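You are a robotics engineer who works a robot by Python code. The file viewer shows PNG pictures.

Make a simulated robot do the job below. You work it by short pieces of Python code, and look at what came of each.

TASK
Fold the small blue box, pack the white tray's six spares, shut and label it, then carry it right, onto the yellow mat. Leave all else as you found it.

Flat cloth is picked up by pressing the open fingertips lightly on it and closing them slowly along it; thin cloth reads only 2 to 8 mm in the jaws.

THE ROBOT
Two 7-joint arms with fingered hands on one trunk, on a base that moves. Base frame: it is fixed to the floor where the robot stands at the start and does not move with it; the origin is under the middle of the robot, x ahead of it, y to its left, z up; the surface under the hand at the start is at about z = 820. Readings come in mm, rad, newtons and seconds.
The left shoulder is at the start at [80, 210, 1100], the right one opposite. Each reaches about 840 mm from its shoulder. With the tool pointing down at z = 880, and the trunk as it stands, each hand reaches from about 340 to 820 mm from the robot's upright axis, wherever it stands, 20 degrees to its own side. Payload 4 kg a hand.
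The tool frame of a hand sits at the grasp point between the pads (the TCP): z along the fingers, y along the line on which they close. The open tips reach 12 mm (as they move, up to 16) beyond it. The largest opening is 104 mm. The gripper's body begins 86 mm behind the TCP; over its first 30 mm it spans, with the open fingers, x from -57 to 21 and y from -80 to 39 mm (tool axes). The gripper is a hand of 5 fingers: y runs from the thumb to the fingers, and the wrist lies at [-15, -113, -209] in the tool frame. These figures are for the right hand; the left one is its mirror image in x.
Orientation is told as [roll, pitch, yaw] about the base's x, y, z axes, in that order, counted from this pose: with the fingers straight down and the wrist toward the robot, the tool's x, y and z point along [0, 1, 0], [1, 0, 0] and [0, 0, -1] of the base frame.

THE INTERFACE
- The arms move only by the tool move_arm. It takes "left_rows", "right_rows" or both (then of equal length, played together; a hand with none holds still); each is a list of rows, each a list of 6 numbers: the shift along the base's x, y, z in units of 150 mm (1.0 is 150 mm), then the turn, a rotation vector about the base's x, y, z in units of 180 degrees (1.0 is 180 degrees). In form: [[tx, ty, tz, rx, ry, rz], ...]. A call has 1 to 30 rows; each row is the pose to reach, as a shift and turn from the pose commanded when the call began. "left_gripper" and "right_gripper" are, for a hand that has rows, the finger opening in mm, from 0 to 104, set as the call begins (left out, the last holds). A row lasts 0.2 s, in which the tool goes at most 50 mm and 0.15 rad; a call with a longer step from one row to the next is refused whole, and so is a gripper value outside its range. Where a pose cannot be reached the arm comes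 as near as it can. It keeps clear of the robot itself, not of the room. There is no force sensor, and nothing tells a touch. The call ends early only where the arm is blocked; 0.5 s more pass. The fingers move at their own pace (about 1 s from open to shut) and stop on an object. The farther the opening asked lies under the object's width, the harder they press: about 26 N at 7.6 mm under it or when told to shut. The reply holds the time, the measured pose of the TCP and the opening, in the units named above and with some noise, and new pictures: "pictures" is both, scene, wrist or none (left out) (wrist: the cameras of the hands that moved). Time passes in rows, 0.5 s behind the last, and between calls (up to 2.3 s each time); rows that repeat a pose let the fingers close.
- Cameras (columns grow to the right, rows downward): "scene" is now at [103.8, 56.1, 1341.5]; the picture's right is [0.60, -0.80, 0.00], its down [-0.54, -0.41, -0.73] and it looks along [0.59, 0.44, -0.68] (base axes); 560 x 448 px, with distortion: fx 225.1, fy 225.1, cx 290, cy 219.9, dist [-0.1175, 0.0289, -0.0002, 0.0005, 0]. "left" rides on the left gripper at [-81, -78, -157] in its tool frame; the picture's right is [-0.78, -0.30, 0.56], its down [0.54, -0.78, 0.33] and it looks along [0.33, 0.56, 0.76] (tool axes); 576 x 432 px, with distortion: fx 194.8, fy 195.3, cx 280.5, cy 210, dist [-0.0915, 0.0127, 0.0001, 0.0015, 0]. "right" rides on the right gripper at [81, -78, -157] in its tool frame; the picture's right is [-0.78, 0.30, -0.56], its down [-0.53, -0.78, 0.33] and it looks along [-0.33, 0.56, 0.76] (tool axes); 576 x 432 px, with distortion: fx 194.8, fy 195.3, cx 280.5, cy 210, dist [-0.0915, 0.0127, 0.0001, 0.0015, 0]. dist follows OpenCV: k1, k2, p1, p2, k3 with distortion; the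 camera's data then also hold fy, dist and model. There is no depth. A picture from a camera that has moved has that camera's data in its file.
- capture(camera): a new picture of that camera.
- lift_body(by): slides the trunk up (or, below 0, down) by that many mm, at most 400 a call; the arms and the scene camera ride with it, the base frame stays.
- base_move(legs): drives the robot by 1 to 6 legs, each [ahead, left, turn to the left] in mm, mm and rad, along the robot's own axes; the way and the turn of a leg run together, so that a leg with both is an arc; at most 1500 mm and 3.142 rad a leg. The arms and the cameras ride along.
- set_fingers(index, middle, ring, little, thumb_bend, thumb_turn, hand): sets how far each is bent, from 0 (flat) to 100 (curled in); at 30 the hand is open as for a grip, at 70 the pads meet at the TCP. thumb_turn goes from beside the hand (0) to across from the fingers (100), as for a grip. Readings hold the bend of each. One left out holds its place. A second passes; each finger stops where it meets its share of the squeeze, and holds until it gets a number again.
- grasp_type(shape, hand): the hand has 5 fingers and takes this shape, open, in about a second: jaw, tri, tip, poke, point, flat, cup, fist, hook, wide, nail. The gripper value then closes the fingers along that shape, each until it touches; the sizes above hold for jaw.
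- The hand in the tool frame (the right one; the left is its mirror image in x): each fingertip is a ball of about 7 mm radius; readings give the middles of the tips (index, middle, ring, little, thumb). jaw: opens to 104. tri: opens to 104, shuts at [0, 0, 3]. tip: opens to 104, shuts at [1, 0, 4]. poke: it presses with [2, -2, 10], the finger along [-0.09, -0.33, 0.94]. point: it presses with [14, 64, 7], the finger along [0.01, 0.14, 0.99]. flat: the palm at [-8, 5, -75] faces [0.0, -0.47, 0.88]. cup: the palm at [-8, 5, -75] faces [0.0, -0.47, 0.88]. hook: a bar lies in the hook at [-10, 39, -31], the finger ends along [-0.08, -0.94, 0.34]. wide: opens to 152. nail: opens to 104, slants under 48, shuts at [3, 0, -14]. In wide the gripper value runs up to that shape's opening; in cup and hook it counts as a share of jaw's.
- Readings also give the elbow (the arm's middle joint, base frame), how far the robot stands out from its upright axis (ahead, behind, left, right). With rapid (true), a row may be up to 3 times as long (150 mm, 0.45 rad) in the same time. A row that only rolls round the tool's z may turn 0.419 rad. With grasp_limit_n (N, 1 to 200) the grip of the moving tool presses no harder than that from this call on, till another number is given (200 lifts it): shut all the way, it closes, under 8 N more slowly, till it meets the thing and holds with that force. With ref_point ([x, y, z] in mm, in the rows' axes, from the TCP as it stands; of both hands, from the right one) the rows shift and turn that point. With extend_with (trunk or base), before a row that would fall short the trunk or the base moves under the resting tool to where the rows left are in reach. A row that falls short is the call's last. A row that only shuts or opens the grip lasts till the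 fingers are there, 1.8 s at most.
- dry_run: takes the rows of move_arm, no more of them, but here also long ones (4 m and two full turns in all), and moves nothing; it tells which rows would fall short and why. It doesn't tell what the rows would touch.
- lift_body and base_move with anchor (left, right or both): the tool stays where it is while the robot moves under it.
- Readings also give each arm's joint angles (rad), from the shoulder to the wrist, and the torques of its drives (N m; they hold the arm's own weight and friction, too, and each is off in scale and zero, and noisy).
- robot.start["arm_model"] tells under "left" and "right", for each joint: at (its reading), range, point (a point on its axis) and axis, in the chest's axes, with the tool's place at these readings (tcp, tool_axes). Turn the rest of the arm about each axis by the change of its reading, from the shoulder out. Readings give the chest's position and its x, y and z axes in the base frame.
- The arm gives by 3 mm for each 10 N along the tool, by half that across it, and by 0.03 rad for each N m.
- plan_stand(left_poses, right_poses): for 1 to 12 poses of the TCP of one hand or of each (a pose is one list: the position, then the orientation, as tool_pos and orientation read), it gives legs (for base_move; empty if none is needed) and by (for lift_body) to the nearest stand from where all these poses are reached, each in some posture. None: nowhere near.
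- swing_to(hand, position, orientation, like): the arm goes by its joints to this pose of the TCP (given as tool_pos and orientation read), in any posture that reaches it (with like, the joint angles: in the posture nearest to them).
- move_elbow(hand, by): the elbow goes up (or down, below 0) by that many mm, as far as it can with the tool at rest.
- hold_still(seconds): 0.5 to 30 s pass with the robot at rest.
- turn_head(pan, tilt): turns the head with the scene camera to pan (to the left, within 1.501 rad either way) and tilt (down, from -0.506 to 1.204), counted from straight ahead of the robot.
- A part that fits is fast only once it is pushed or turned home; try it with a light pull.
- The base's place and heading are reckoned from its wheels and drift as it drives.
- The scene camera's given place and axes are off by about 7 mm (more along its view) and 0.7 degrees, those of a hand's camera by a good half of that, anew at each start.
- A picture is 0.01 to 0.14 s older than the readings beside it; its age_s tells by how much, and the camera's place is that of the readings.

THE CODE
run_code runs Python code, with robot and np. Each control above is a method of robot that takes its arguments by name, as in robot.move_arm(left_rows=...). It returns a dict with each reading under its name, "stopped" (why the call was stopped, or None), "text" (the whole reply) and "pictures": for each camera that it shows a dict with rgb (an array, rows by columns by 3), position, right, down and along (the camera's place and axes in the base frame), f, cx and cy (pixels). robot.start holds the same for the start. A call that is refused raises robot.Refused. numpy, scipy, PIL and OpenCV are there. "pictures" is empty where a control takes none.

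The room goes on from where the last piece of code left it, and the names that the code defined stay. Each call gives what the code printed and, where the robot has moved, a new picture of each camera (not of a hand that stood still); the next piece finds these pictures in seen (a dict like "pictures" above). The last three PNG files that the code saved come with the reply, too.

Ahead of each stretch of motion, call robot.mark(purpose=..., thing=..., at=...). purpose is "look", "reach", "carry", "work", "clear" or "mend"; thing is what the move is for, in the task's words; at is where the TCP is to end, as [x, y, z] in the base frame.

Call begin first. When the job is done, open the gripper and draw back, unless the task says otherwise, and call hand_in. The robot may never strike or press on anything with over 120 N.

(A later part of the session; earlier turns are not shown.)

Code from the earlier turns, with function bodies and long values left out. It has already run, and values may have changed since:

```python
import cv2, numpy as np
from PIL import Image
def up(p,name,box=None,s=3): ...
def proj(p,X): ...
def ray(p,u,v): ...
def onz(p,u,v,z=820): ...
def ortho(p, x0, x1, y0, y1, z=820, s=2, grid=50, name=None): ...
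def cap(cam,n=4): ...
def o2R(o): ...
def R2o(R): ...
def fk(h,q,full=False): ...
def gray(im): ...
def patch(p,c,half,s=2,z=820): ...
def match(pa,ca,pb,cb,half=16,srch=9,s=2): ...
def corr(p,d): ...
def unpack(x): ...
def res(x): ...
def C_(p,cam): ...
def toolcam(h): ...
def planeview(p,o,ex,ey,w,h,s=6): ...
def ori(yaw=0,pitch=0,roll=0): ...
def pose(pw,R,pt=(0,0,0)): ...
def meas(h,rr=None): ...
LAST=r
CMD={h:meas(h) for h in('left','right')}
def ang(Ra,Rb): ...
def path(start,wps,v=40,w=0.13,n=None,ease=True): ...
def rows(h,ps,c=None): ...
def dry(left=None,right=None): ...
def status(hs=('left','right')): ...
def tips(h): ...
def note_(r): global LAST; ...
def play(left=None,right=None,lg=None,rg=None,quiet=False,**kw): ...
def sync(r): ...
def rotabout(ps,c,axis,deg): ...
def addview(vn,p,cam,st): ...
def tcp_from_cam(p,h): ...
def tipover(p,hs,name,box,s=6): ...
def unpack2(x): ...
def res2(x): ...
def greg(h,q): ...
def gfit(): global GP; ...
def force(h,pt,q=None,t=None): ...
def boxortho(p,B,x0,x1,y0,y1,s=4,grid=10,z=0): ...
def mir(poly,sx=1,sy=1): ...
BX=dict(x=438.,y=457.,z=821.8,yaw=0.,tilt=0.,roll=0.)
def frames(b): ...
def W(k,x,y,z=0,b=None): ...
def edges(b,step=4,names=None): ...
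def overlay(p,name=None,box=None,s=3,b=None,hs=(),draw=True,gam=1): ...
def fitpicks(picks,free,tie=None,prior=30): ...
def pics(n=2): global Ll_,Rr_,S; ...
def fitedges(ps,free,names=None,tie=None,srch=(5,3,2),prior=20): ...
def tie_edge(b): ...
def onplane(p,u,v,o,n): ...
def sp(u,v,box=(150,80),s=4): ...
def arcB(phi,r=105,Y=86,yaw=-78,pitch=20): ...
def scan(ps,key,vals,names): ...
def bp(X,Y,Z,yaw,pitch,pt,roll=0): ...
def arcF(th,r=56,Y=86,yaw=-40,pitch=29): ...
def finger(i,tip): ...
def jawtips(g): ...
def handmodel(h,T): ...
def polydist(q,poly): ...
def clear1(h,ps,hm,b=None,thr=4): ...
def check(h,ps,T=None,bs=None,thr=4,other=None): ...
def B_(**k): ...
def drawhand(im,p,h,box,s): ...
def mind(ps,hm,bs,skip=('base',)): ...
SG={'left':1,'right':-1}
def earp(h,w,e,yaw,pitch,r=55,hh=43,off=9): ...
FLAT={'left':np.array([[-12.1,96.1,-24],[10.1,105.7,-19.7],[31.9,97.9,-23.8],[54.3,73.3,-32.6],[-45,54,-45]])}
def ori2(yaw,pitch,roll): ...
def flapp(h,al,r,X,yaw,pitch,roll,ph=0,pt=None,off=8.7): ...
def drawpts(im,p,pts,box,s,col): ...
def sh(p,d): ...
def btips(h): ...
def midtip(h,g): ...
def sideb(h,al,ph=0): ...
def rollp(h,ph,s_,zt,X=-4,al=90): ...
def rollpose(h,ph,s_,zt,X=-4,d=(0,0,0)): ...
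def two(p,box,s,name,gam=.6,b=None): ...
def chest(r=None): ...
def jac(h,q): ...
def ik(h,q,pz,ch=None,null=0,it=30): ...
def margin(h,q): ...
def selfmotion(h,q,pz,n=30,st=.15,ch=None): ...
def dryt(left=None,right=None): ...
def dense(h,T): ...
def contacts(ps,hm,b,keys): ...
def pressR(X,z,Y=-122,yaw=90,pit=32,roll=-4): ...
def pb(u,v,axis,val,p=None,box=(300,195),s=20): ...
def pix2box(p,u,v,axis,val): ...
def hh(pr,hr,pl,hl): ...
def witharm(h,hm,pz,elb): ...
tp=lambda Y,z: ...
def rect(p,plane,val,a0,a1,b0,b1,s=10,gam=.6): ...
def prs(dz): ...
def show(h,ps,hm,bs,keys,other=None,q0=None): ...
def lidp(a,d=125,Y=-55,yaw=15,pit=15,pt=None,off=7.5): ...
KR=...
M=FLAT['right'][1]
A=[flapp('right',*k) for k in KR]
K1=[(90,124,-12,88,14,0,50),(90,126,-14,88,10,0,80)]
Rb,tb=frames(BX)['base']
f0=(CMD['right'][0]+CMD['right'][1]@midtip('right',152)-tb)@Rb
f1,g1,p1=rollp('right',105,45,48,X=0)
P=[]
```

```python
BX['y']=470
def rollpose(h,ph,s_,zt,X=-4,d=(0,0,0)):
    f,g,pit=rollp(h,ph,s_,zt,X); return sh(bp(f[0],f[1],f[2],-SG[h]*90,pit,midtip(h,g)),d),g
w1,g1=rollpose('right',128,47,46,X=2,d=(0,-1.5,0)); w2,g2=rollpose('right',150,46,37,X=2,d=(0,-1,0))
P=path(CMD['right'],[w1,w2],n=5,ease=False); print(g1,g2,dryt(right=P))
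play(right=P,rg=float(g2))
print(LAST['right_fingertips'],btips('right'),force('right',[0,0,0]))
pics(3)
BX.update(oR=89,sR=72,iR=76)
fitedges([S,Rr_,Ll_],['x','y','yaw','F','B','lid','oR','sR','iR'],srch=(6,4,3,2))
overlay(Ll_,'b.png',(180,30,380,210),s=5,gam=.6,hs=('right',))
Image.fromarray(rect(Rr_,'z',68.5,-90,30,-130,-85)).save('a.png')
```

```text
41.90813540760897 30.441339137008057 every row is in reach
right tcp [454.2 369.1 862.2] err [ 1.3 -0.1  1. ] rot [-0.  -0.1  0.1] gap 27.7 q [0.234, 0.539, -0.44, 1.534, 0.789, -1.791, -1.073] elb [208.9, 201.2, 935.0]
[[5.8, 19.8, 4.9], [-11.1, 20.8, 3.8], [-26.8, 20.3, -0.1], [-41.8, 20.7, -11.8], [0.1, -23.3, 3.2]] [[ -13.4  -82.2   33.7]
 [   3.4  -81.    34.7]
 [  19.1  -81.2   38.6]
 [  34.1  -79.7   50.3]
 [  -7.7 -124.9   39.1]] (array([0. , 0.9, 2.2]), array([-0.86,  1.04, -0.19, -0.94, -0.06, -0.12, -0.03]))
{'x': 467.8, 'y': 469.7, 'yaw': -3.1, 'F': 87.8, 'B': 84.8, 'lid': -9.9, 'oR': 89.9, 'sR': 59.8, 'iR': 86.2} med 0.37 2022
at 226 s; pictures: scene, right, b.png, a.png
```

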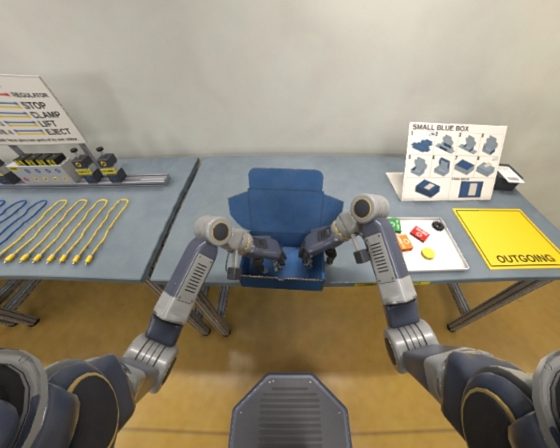

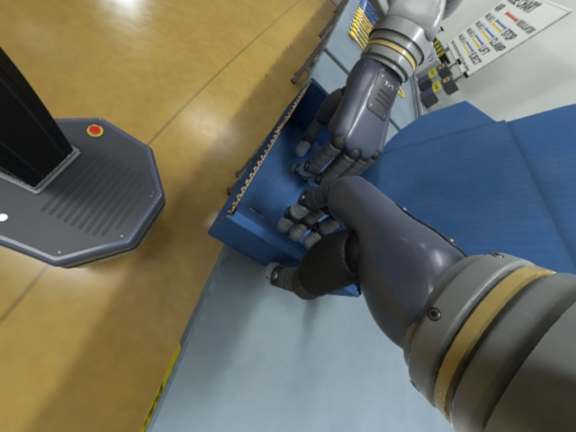

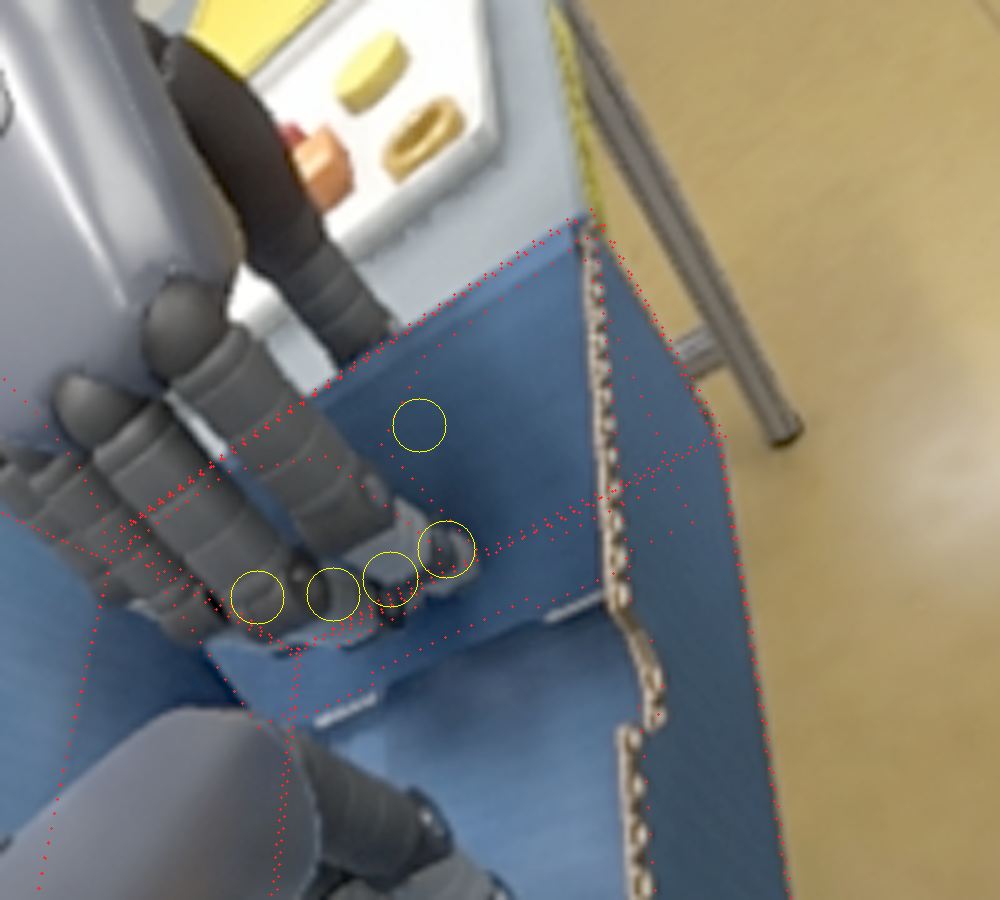

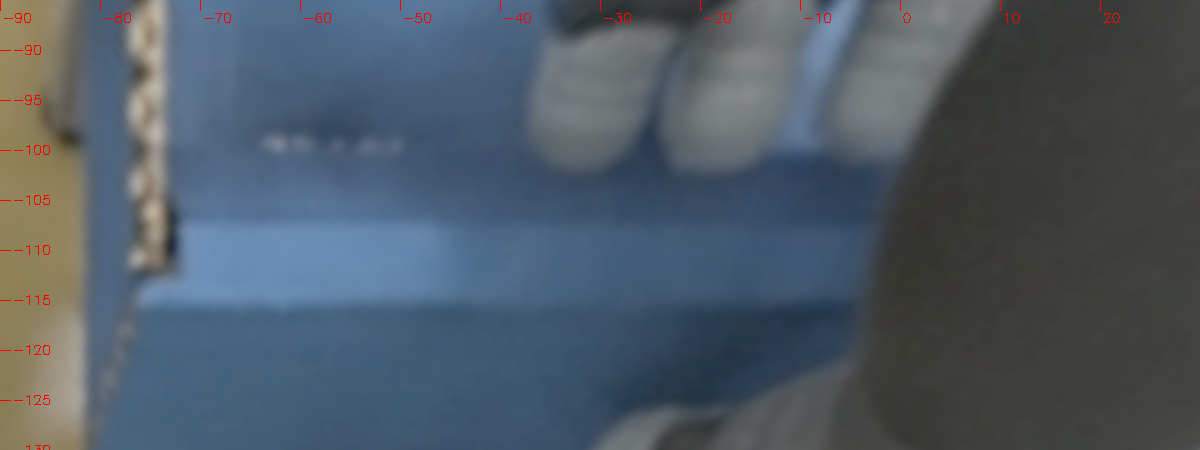

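```python
w1,g1=rollpose('right',166,45,31,X=2,d=(0,-1,0))
P=path(CMD['right'],[w1,bp(-9,-112.5,25,90,-13,(0,0,0))],n=4,ease=False); P+=[P[-1]]*2
P+=path(P[-1],[bp(-9,-112.5,19,90,-14,(0,0,0))],n=2,ease=False)
print(dryt(right=P))
robot.mark(purpose='work',thing='right inner wall of the blue box, tabs into their slots',at=P[-1][0].tolist())
play(right=P,rg=0)
print(LAST['right_fingertips'],LAST['right_finger_gap'],btips('right'),force('right',[0,0,0]))
pics(6)
BX.update(oR=90,sR=88,iR=90)
fitedges([S,Rr_,Ll_],['x','y','yaw','F','B','lid'],srch=(4,3,2))
overlay(Ll_,'b.png',(200,50,340,190),s=7,gam=.55,draw=False)
Image.fromarray(np.vstack([rect(Rr_,'z',68.5,-90,30,-130,-95),rect(Ll_,'Y',-108,-90,90,-10,80,s=1200/180,gam=.5)])).save('a.png')
```

```text
every row is in reach
right tcp [453.9 367.1 850.8] err [1.3 9.2 9.9] rot [ 1.2 -0.6  0.4] gap 26.3 q [0.208, 0.557, -0.501, 1.518, 0.679, -1.801, -1.044] elb [215.3, 205.3, 938.3]
[[4.7, 20.6, 3.3], [-11.0, 22.3, 4.3], [-26.9, 19.2, 0.1], [-43.0, 16.9, -11.8], [0.0, -17.4, 2.0]] 26.3 [[ -13.   -83.9   21.1]
 [   2.8  -82.4   19.9]
 [  18.6  -84.3   24.7]
 [  34.6  -83.9   37. ]
 [  -8.  -120.6   30.8]] (array([ 0.6, 11.2, 21.6]), array([-1.17,  0.35, -0.17,  0.1 , -0.21, -0.08, -0.04]))
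{'x': 467.1, 'y': 469.6, 'yaw': -3.0, 'F': 88.0, 'B': 83.7, 'lid': -8.4} med 0.36 1950
at 228 s; pictures: scene, right, b.png, a.png
```

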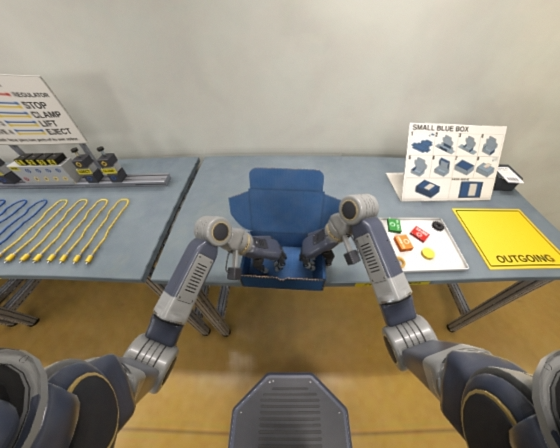

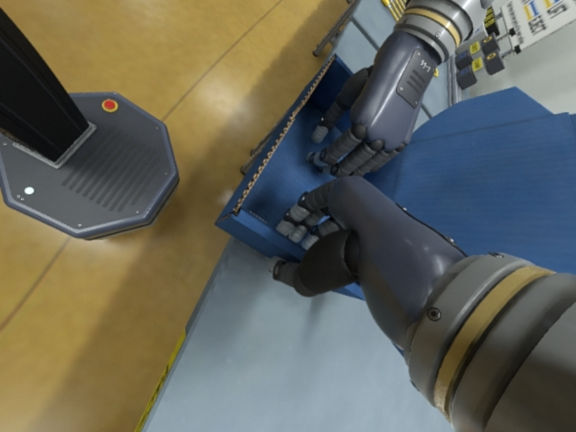

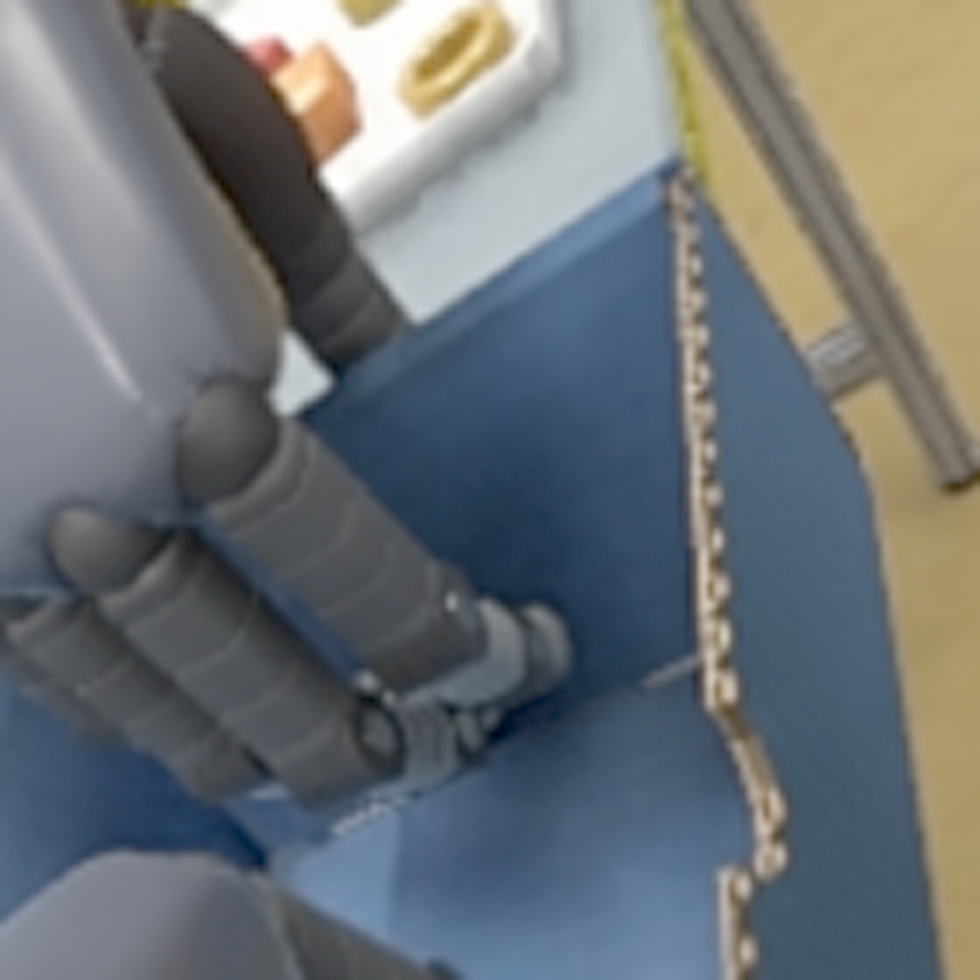

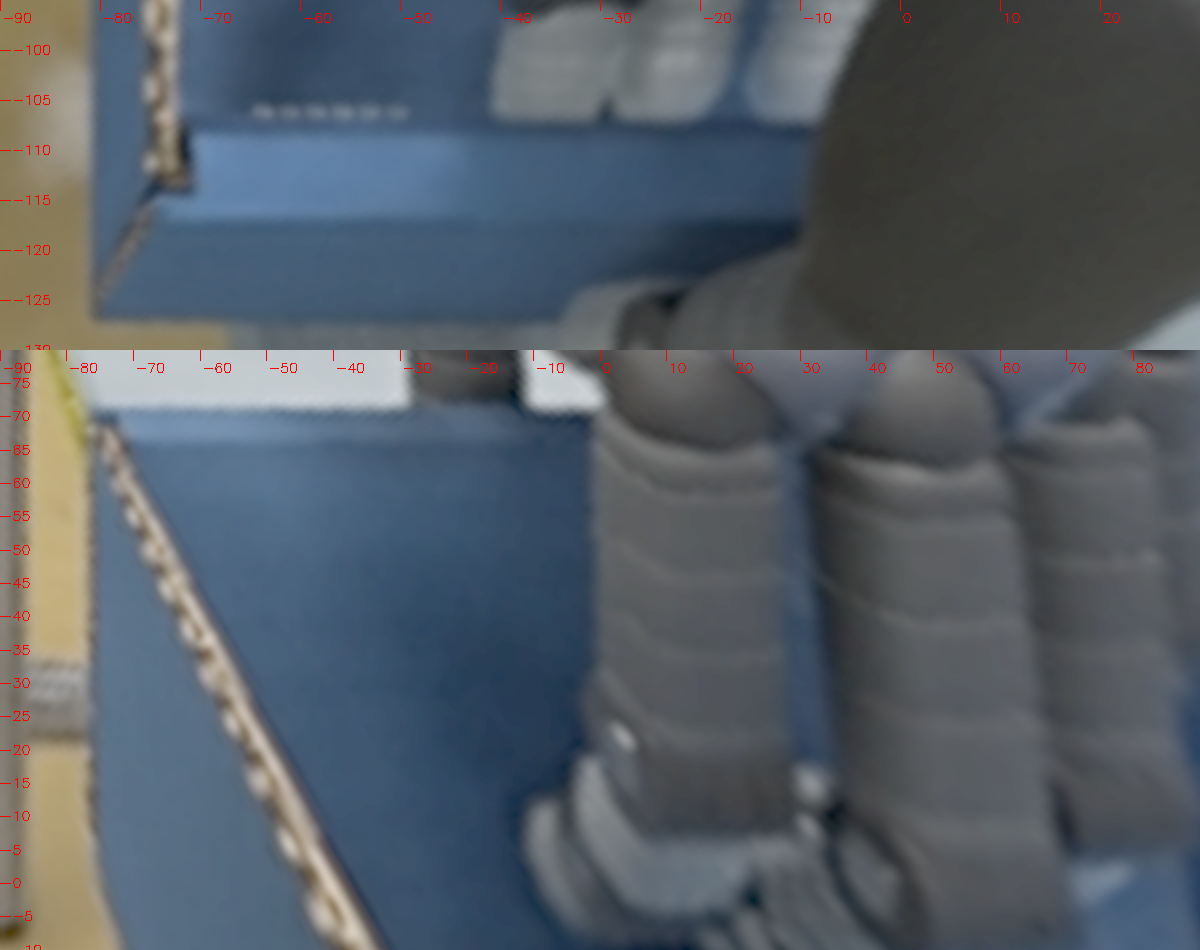

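```python
P=path(CMD['right'],[bp(-9,-110,31,90,-12,(0,0,0))],n=3,ease=False); P+=[bp(-9,-112,31,90,-12,(0,0,0))]*4
play(right=P,rg=0,grasp_limit_n=200)
print(LAST['right_fingertips'],LAST['right_finger_gap'],btips('right'),force('right',[0,0,0]))
pics(6)
fitedges([S,Rr_,Ll_],['x','y','yaw','F','B','lid'],srch=(4,3,2))
overlay(Ll_,'b.png',(200,50,340,190),s=7,gam=.55,draw=False)
Image.fromarray(np.vstack([rect(Rr_,'z',68.5,-90,30,-130,-95),rect(Ll_,'Y',-108,-90,90,-10,80,s=1200/180,gam=.5)])).save('a.png')
```

```text
right tcp [452.  363.8 854.9] err [-0.1  5.6  2. ] rot [ 0.3 -0.2  0.5] gap 23.8 q [0.218, 0.555, -0.487, 1.531, 0.698, -1.819, -1.049] elb [219.8, 204.4, 935.9]
[[5.0, 22.4, 4.5], [-10.5, 22.7, 4.0], [-28.2, 20.6, 0.9], [-43.0, 16.9, -11.8], [-0.2, -15.2, 2.4]] 23.8 [[ -14.5  -85.4   24. ]
 [   1.   -84.9   24.5]
 [  18.7  -86.2   28. ]
 [  33.5  -87.1   41.2]
 [  -9.1 -121.8   33.7]] (array([2.6, 9.4, 1.7]), array([-1.26,  0.71, -0.06, -0.46, -0.16, -0.12, -0.07]))
{'x': 467.6, 'y': 469.5, 'yaw': -3.1, 'F': 88.1, 'B': 83.4, 'lid': -8.1} med 0.35 1928
at 230 s; pictures: scene, right, b.png, a.png
```

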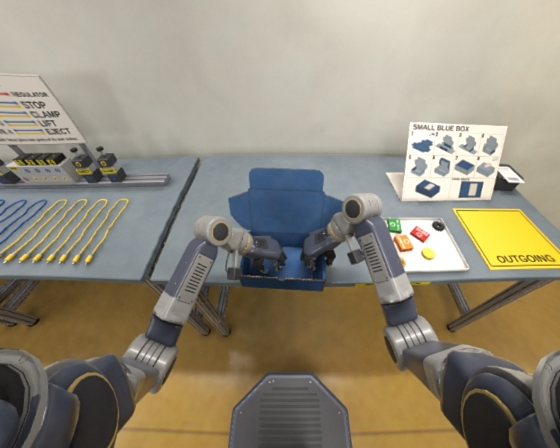

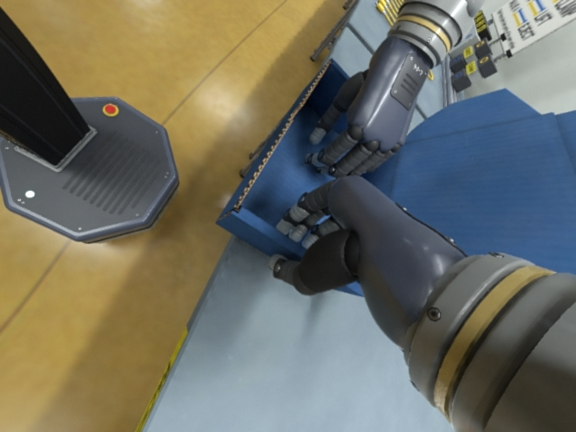

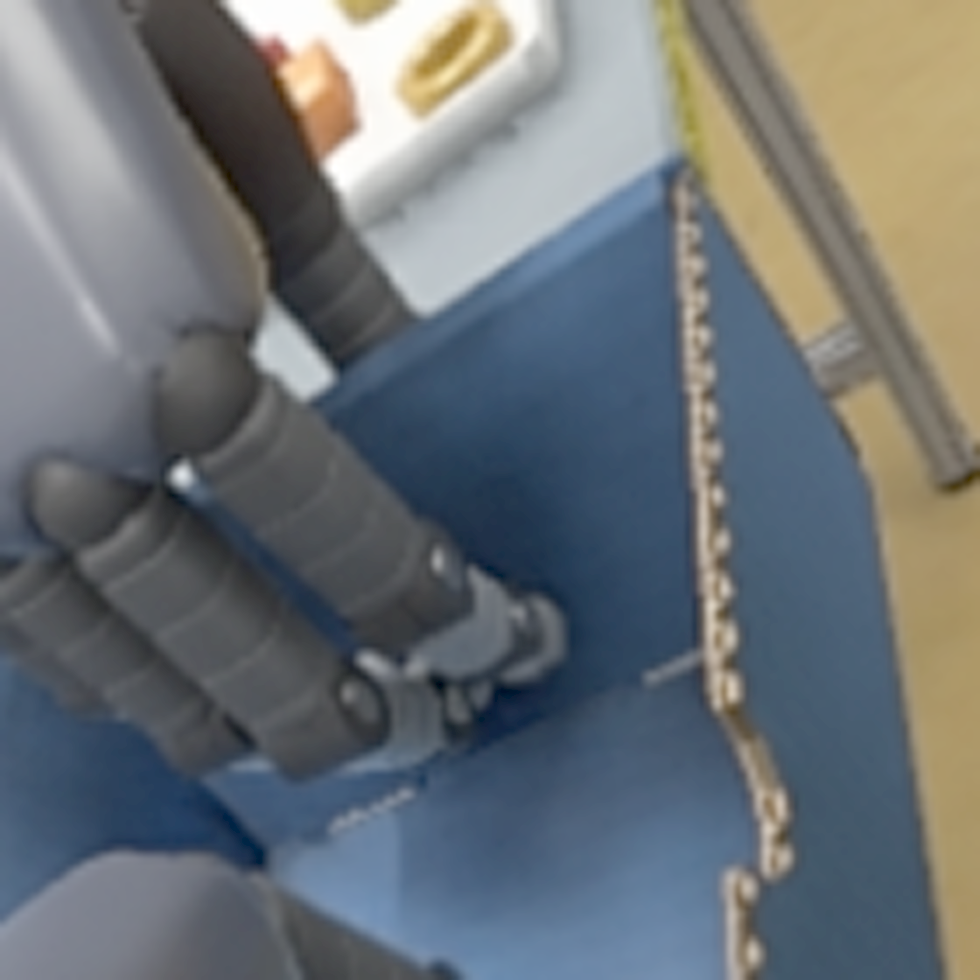

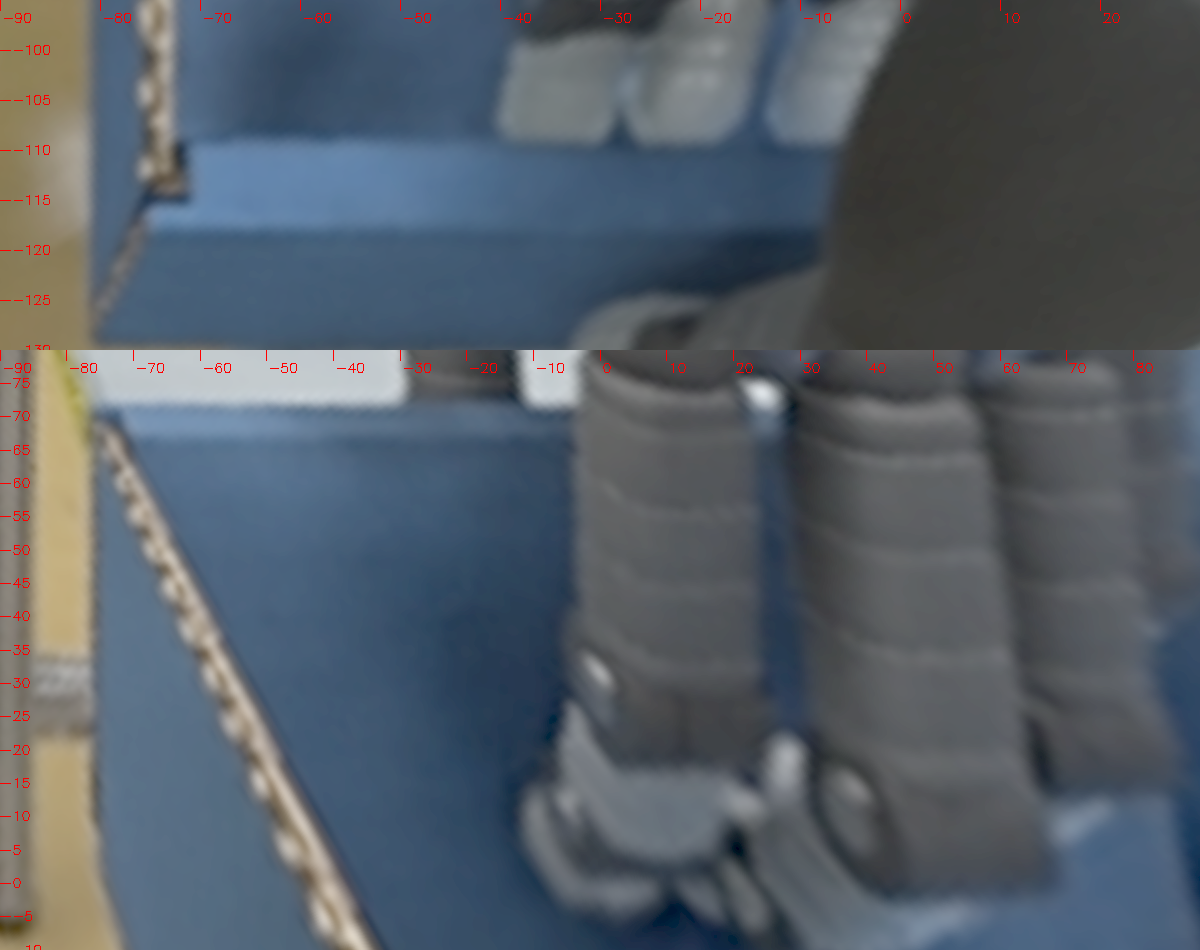

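```python
pics(10)
Rb,tb=frames(BX)['base']; print(((Ll_['position']-tb)@Rb).round(0))
im=overlay(Ll_,None,(235,130,310,180),16,gam=.5,draw=False); Image.fromarray(im).save('a.png')
for u,v,X in((645,684,-27),(412,795,27),(330,830,52)):
    print(X,pix2box(Ll_,200+u/7-.5,50+v/7-.5,0,X),pix2box(Ll_,200+u/7-.5,50+v/7-.5,2,0))
Image.fromarray(np.vstack([rect(Ll_,'z',0,-70,85,-115,-60,s=8,gam=.5),rect(S,'z',0,-70,85,-115,-60,s=8,gam=.5)])).save('b.png')
```

```text
[-124.   94.  173.]
-27 [-27.  -85.8   2. ] [-25.9 -87.9   0. ]
27 [ 27.  -82.3   4.8] [ 31.3 -87.4   0. ]
52 [ 52.  -85.6   2.7] [ 54.8 -88.4   0. ]
at 230 s; pictures: a.png, b.png
```

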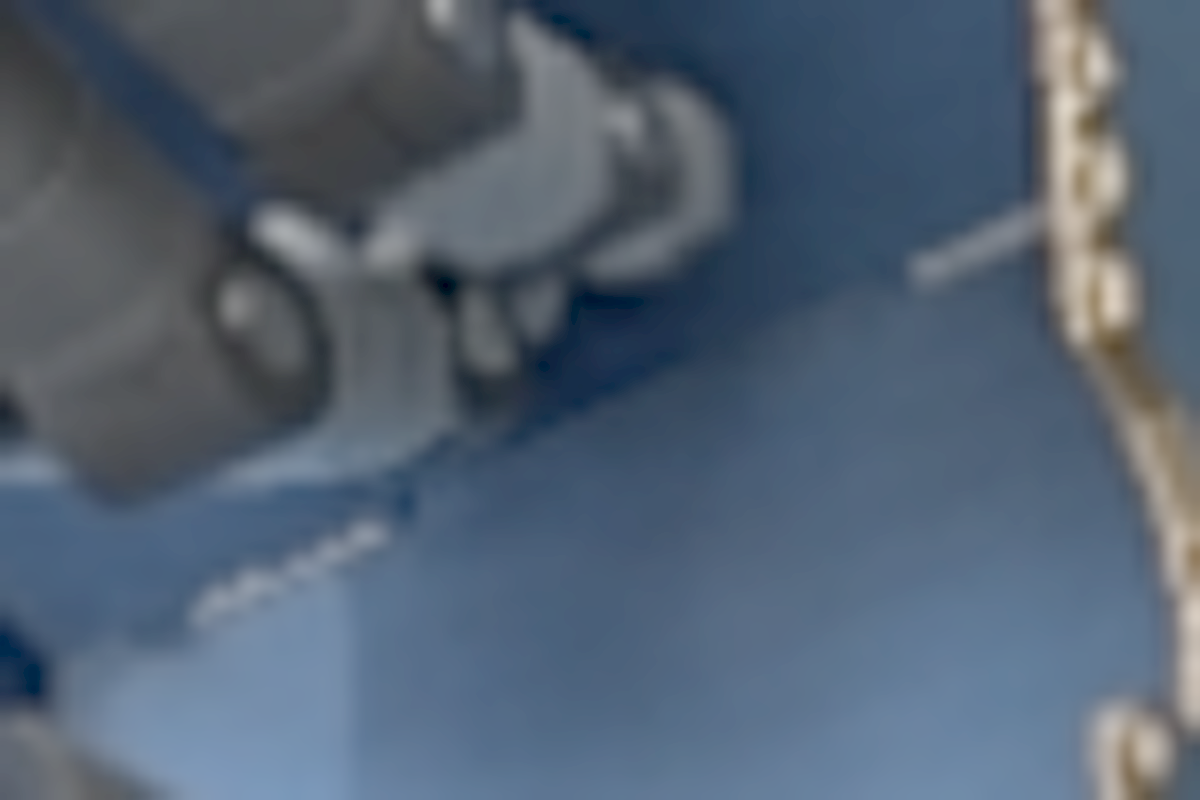

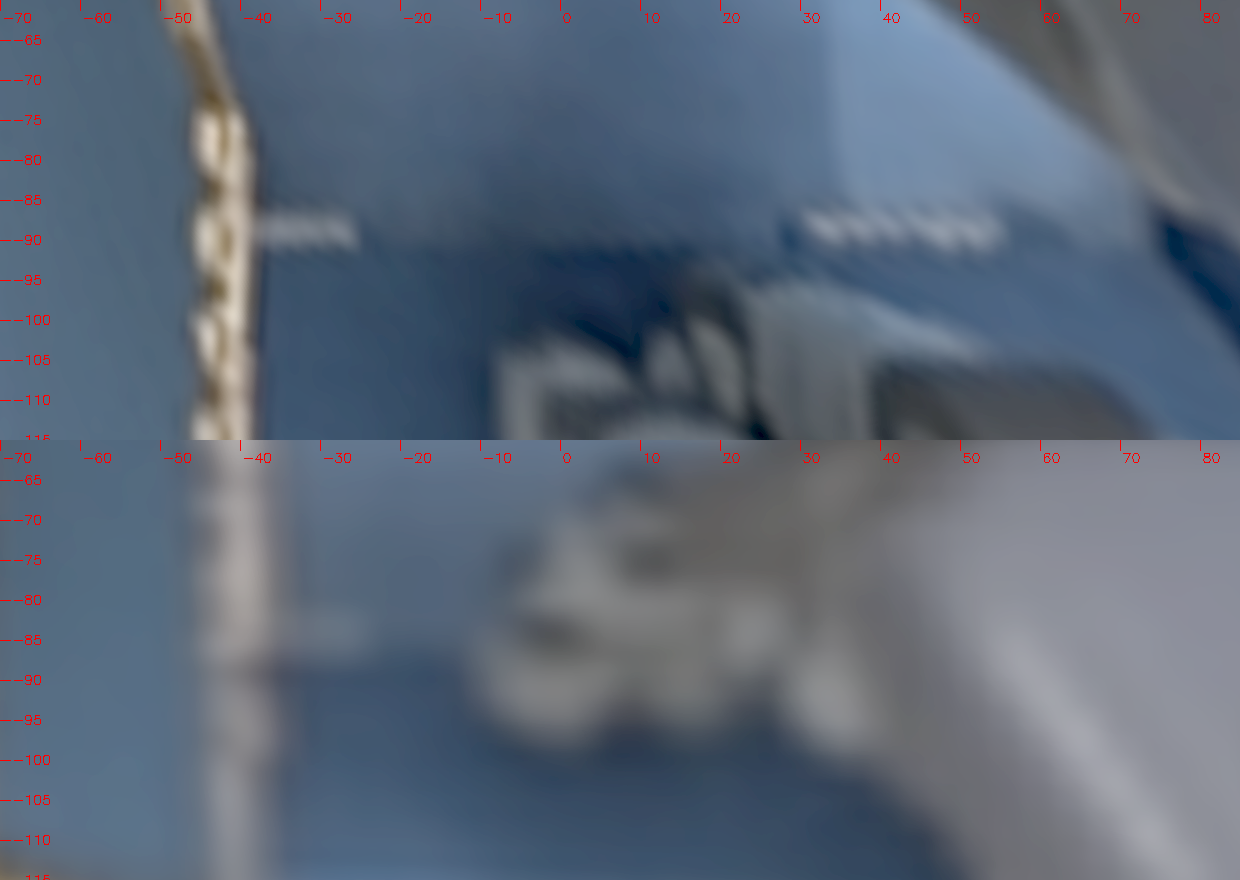

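```python
TH_=np.array(LAST['right_fingertips'][4]); c=CMD['right'][0]+CMD['right'][1]@TH_
w=pose(c+np.array([0,0,1.0]),ori(90+BX['yaw'],1),TH_)
P=path(CMD['right'],[w],n=5,ease=False); P+=[P[-1]]*3
play(right=P,rg=0)
print(LAST['right_fingertips'],LAST['right_finger_gap'],btips('right'),force('right',[0,0,0]),force('left',[0,0,0]))
pics(6)
fitedges([S,Rr_,Ll_],['x','y','yaw','F','B','lid'],srch=(4,3,2))
overlay(Ll_,'b.png',(200,50,340,190),s=7,gam=.55,draw=False)
Image.fromarray(np.vstack([rect(Rr_,'z',68.5,-90,30,-130,-95),rect(Ll_,'Y',-108,-90,90,-10,80,s=1200/180,gam=.5)])).save('a.png')
```

```text
right tcp [451.  361.7 856.1] err [-1.1  3.7 -1.3] rot [-0.2  0.4 -0.1] gap 19.9 q [0.284, 0.492, -0.393, 1.529, 0.86, -1.775, -1.157] elb [198.6, 200.3, 926.1]
[[5.9, 19.5, 4.1], [-11.9, 21.1, 3.8], [-27.9, 19.5, 0.3], [-43.2, 16.3, -11.5], [-0.1, -11.8, 2.2]] 19.9 [[ -16.6  -88.9   30.4]
 [   1.2  -87.3   30.6]
 [  17.2  -89.1   34. ]
 [  32.6  -92.4   45.6]
 [ -10.7 -120.3   31.8]] (array([ 1.4,  6.7, -1.7]), array([-1.05,  0.72,  0.17, -0.4 , -0.11, -0.11, -0.05])) (array([ 0.2, -3. , 20.4]), array([-0.19, -0.26,  0.49,  0.02, -0.05,  0.01,  0.25]))
{'x': 467.4, 'y': 469.0, 'yaw': -3.1, 'F': 88.1, 'B': 83.9, 'lid': -8.7} med 0.36 1942
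at 232 s; pictures: scene, right, b.png, a.png
```

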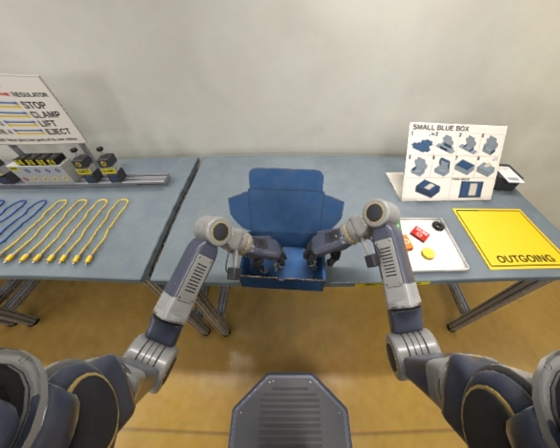

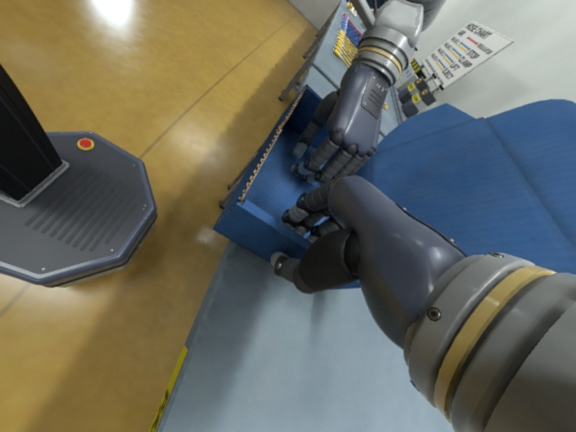

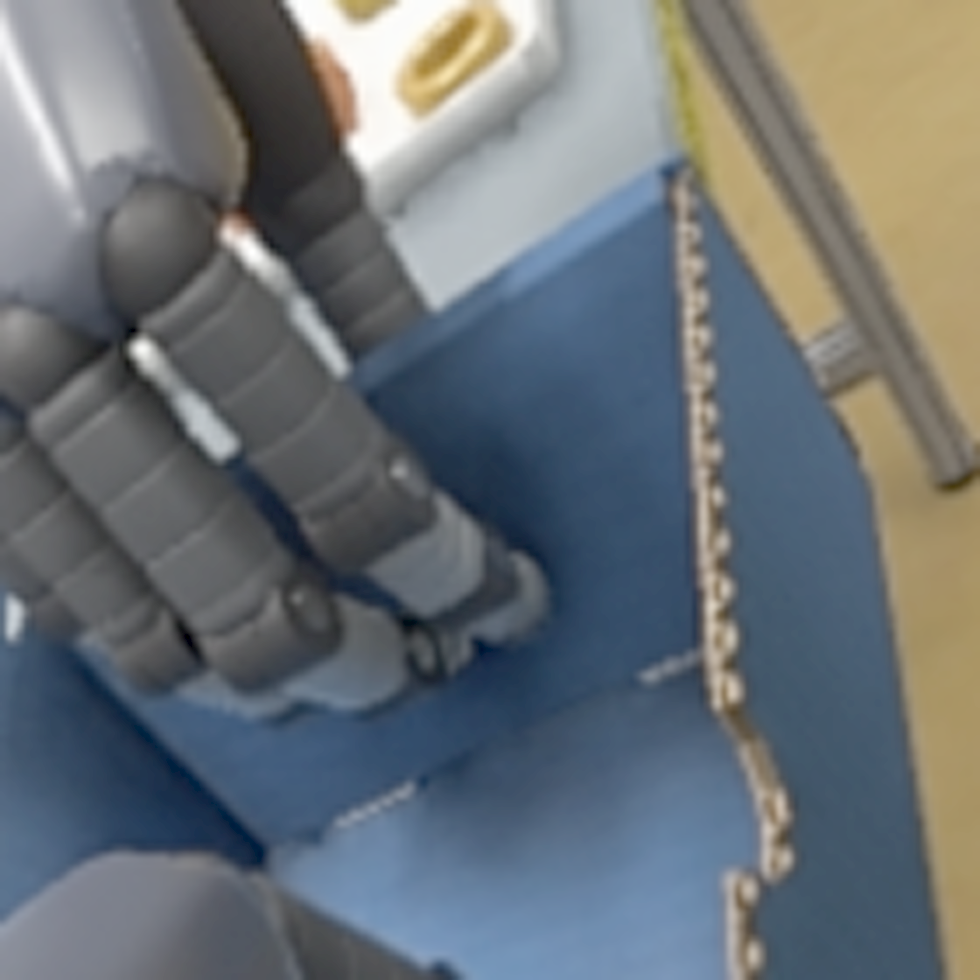

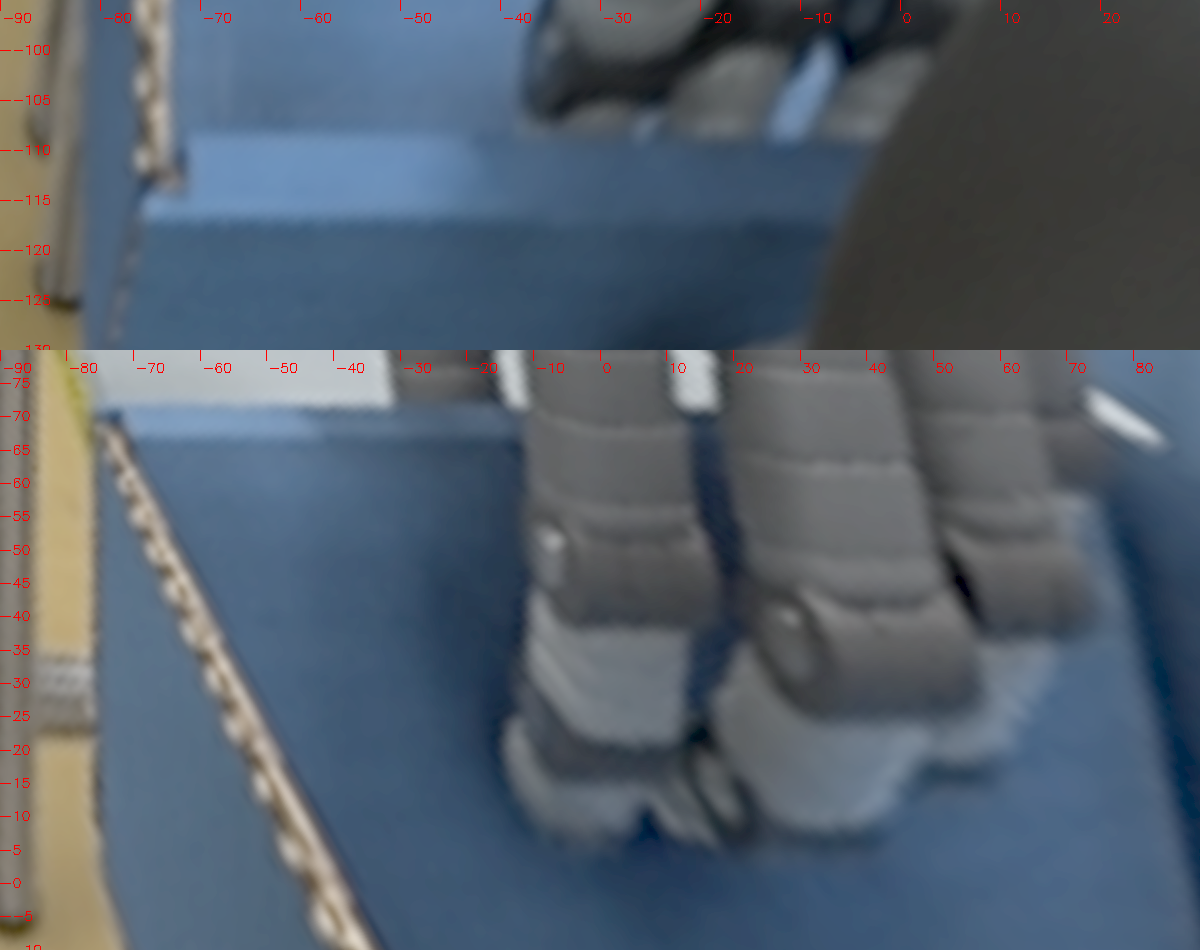

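```python
BX['y']=469.6
w1,g1=rollpose('right',136,39,36,X=1,d=(0,1,0)); print(g1,rollp('right',136,39,36,1))
robot.mark(purpose='mend',thing='right inner wall of the blue box, caught on the back ear',at=w1[0].tolist())
play(right=path(CMD['right'],[w1],n=3,ease=False),rg=float(g1))
print(btips('right'),force('right',[0,0,0]))
pics(4)
BX.update(oR=90,sR=68,iR=68)
fitedges([S,Rr_,Ll_],['x','y','yaw','F','B','lid','oR','sR','iR'],srch=(5,4,3,2))
overlay(Ll_,'b.png',(200,50,340,190),s=7,gam=.55)
Image.fromarray(np.vstack([rect(Rr_,'z',68.5,-90,30,-130,-95),rect(Ll_,'Y',-108,-90,90,-10,80,s=1200/180,gam=.5)])).save('a.png')
```

```text
34.27049180490654 (array([  1.    , -76.0462,  47.3143]), np.float64(34.27049180490654), np.float64(13.275679015477168))
right tcp [449.6 371.8 868.6] err [-2.2  1.   0.7] rot [ 0.1  0.2 -0.1] gap 39.8 q [0.311, 0.445, -0.312, 1.511, 1.033, -1.742, -1.236] elb [182.8, 204.2, 923.1]
[[ -17.9  -72.6   48.4]
 [  -0.9  -70.5   49.4]
 [  16.8  -74.5   52.4]
 [  30.6  -76.    64. ]
 [ -11.4 -123.4   39.2]] (array([ 0.6, -0.4,  0.6]), array([ 0.36, -0.02, -0.17, -0.28,  0.08,  0.  , -0.11]))
{'x': 466.7, 'y': 469.2, 'yaw': -3.1, 'F': 88.0, 'B': 84.2, 'lid': -9.2, 'oR': 86.5, 'sR': 52.1, 'iR': 78.0} med 0.33 2062
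at 233 s; pictures: scene, right, b.png, a.png
```

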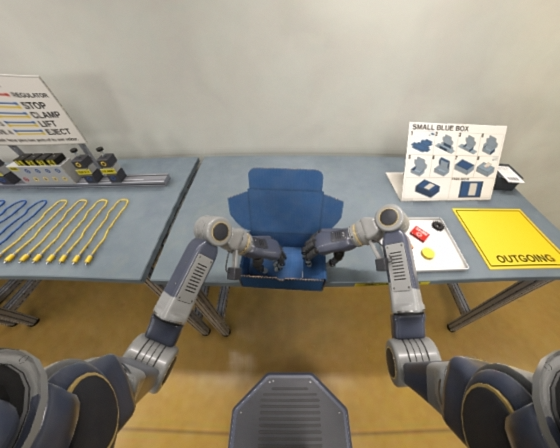

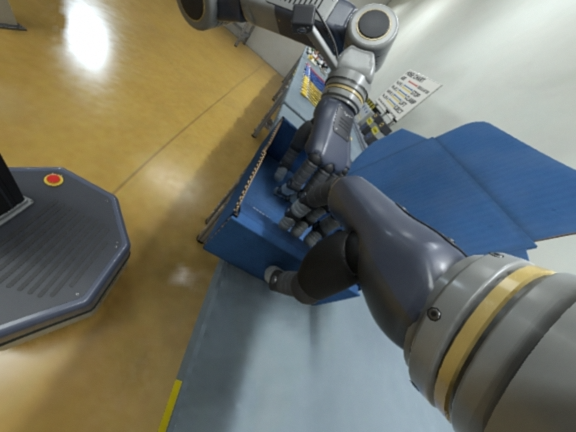

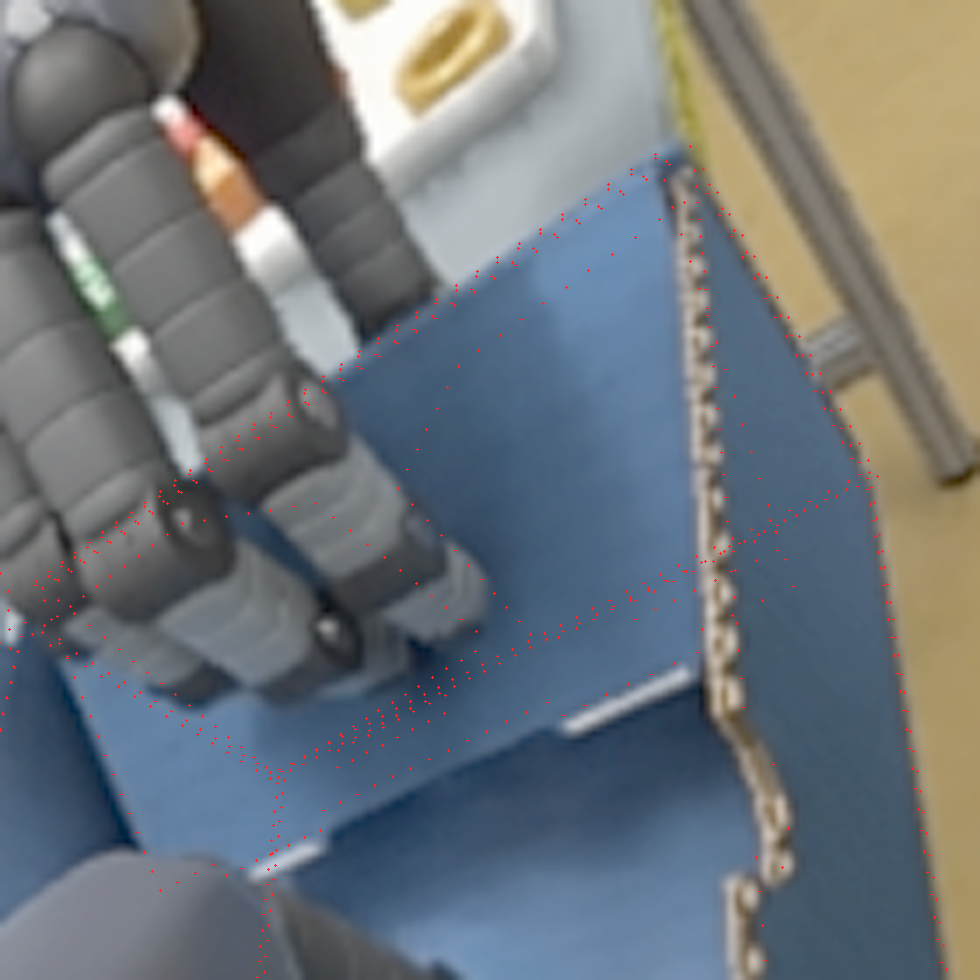

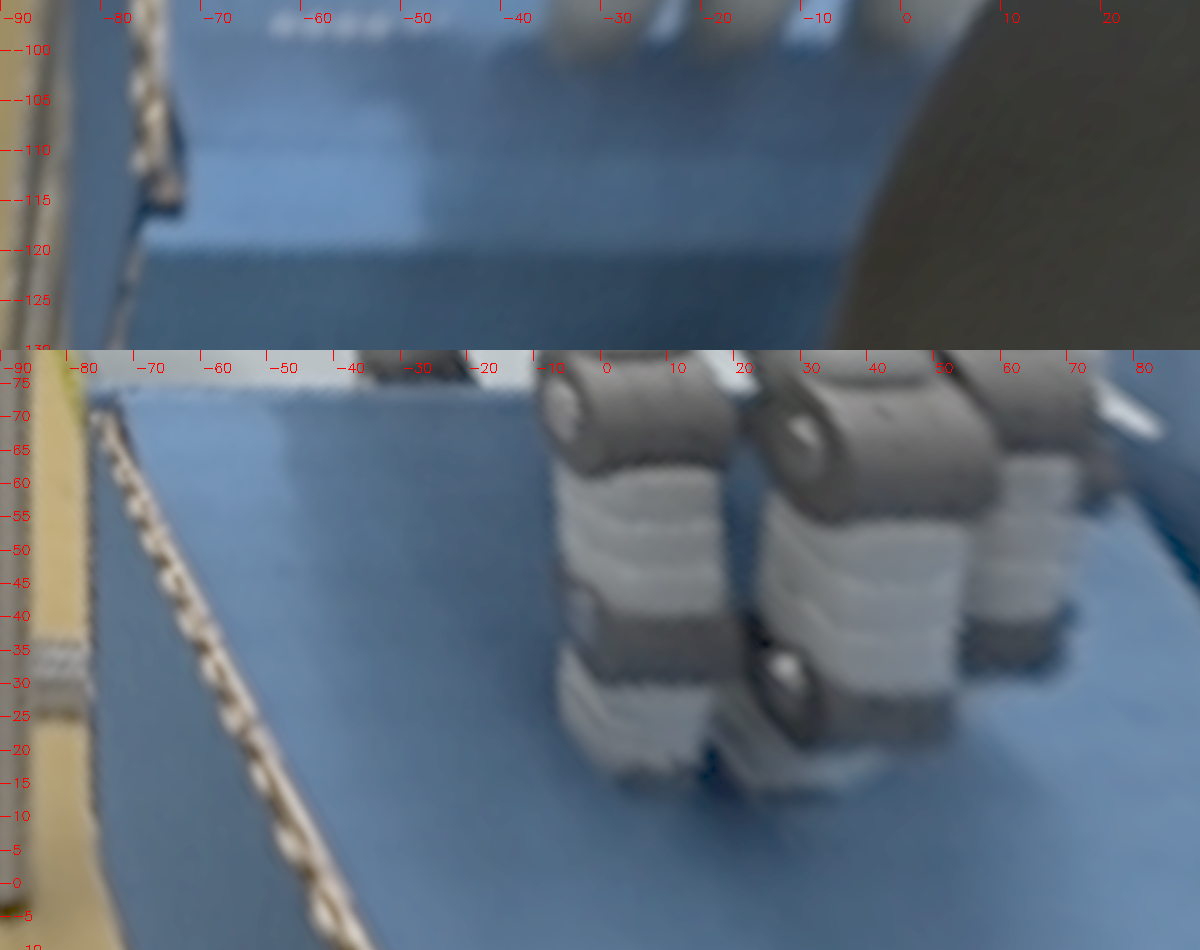

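```python
pics(3)
Image.fromarray(cv2.resize(S['rgb'],None,fx=2,fy=2,interpolation=cv2.INTER_CUBIC)).save('s.png')
overlay(Rr_,'r.png',None,2,draw=False,gam=.7)
overlay(Ll_,'l.png',None,2,draw=False,gam=.7)
print(btips('right'),btips('left'))
```

```text
[[ -17.3  -72.2   48.4]
 [  -0.3  -70.1   49.4]
 [  17.4  -74.1   52.3]
 [  31.2  -75.6   64. ]
 [ -10.8 -123.    39.2]] [[-17.3  22.2   9.5]
 [ -0.7  28.5   9. ]
 [ 15.   33.1  13.1]
 [ 29.7  35.8  24.3]
 [-23.4  55.9  10.4]]
at 233 s; pictures: s.png, r.png, l.png
```

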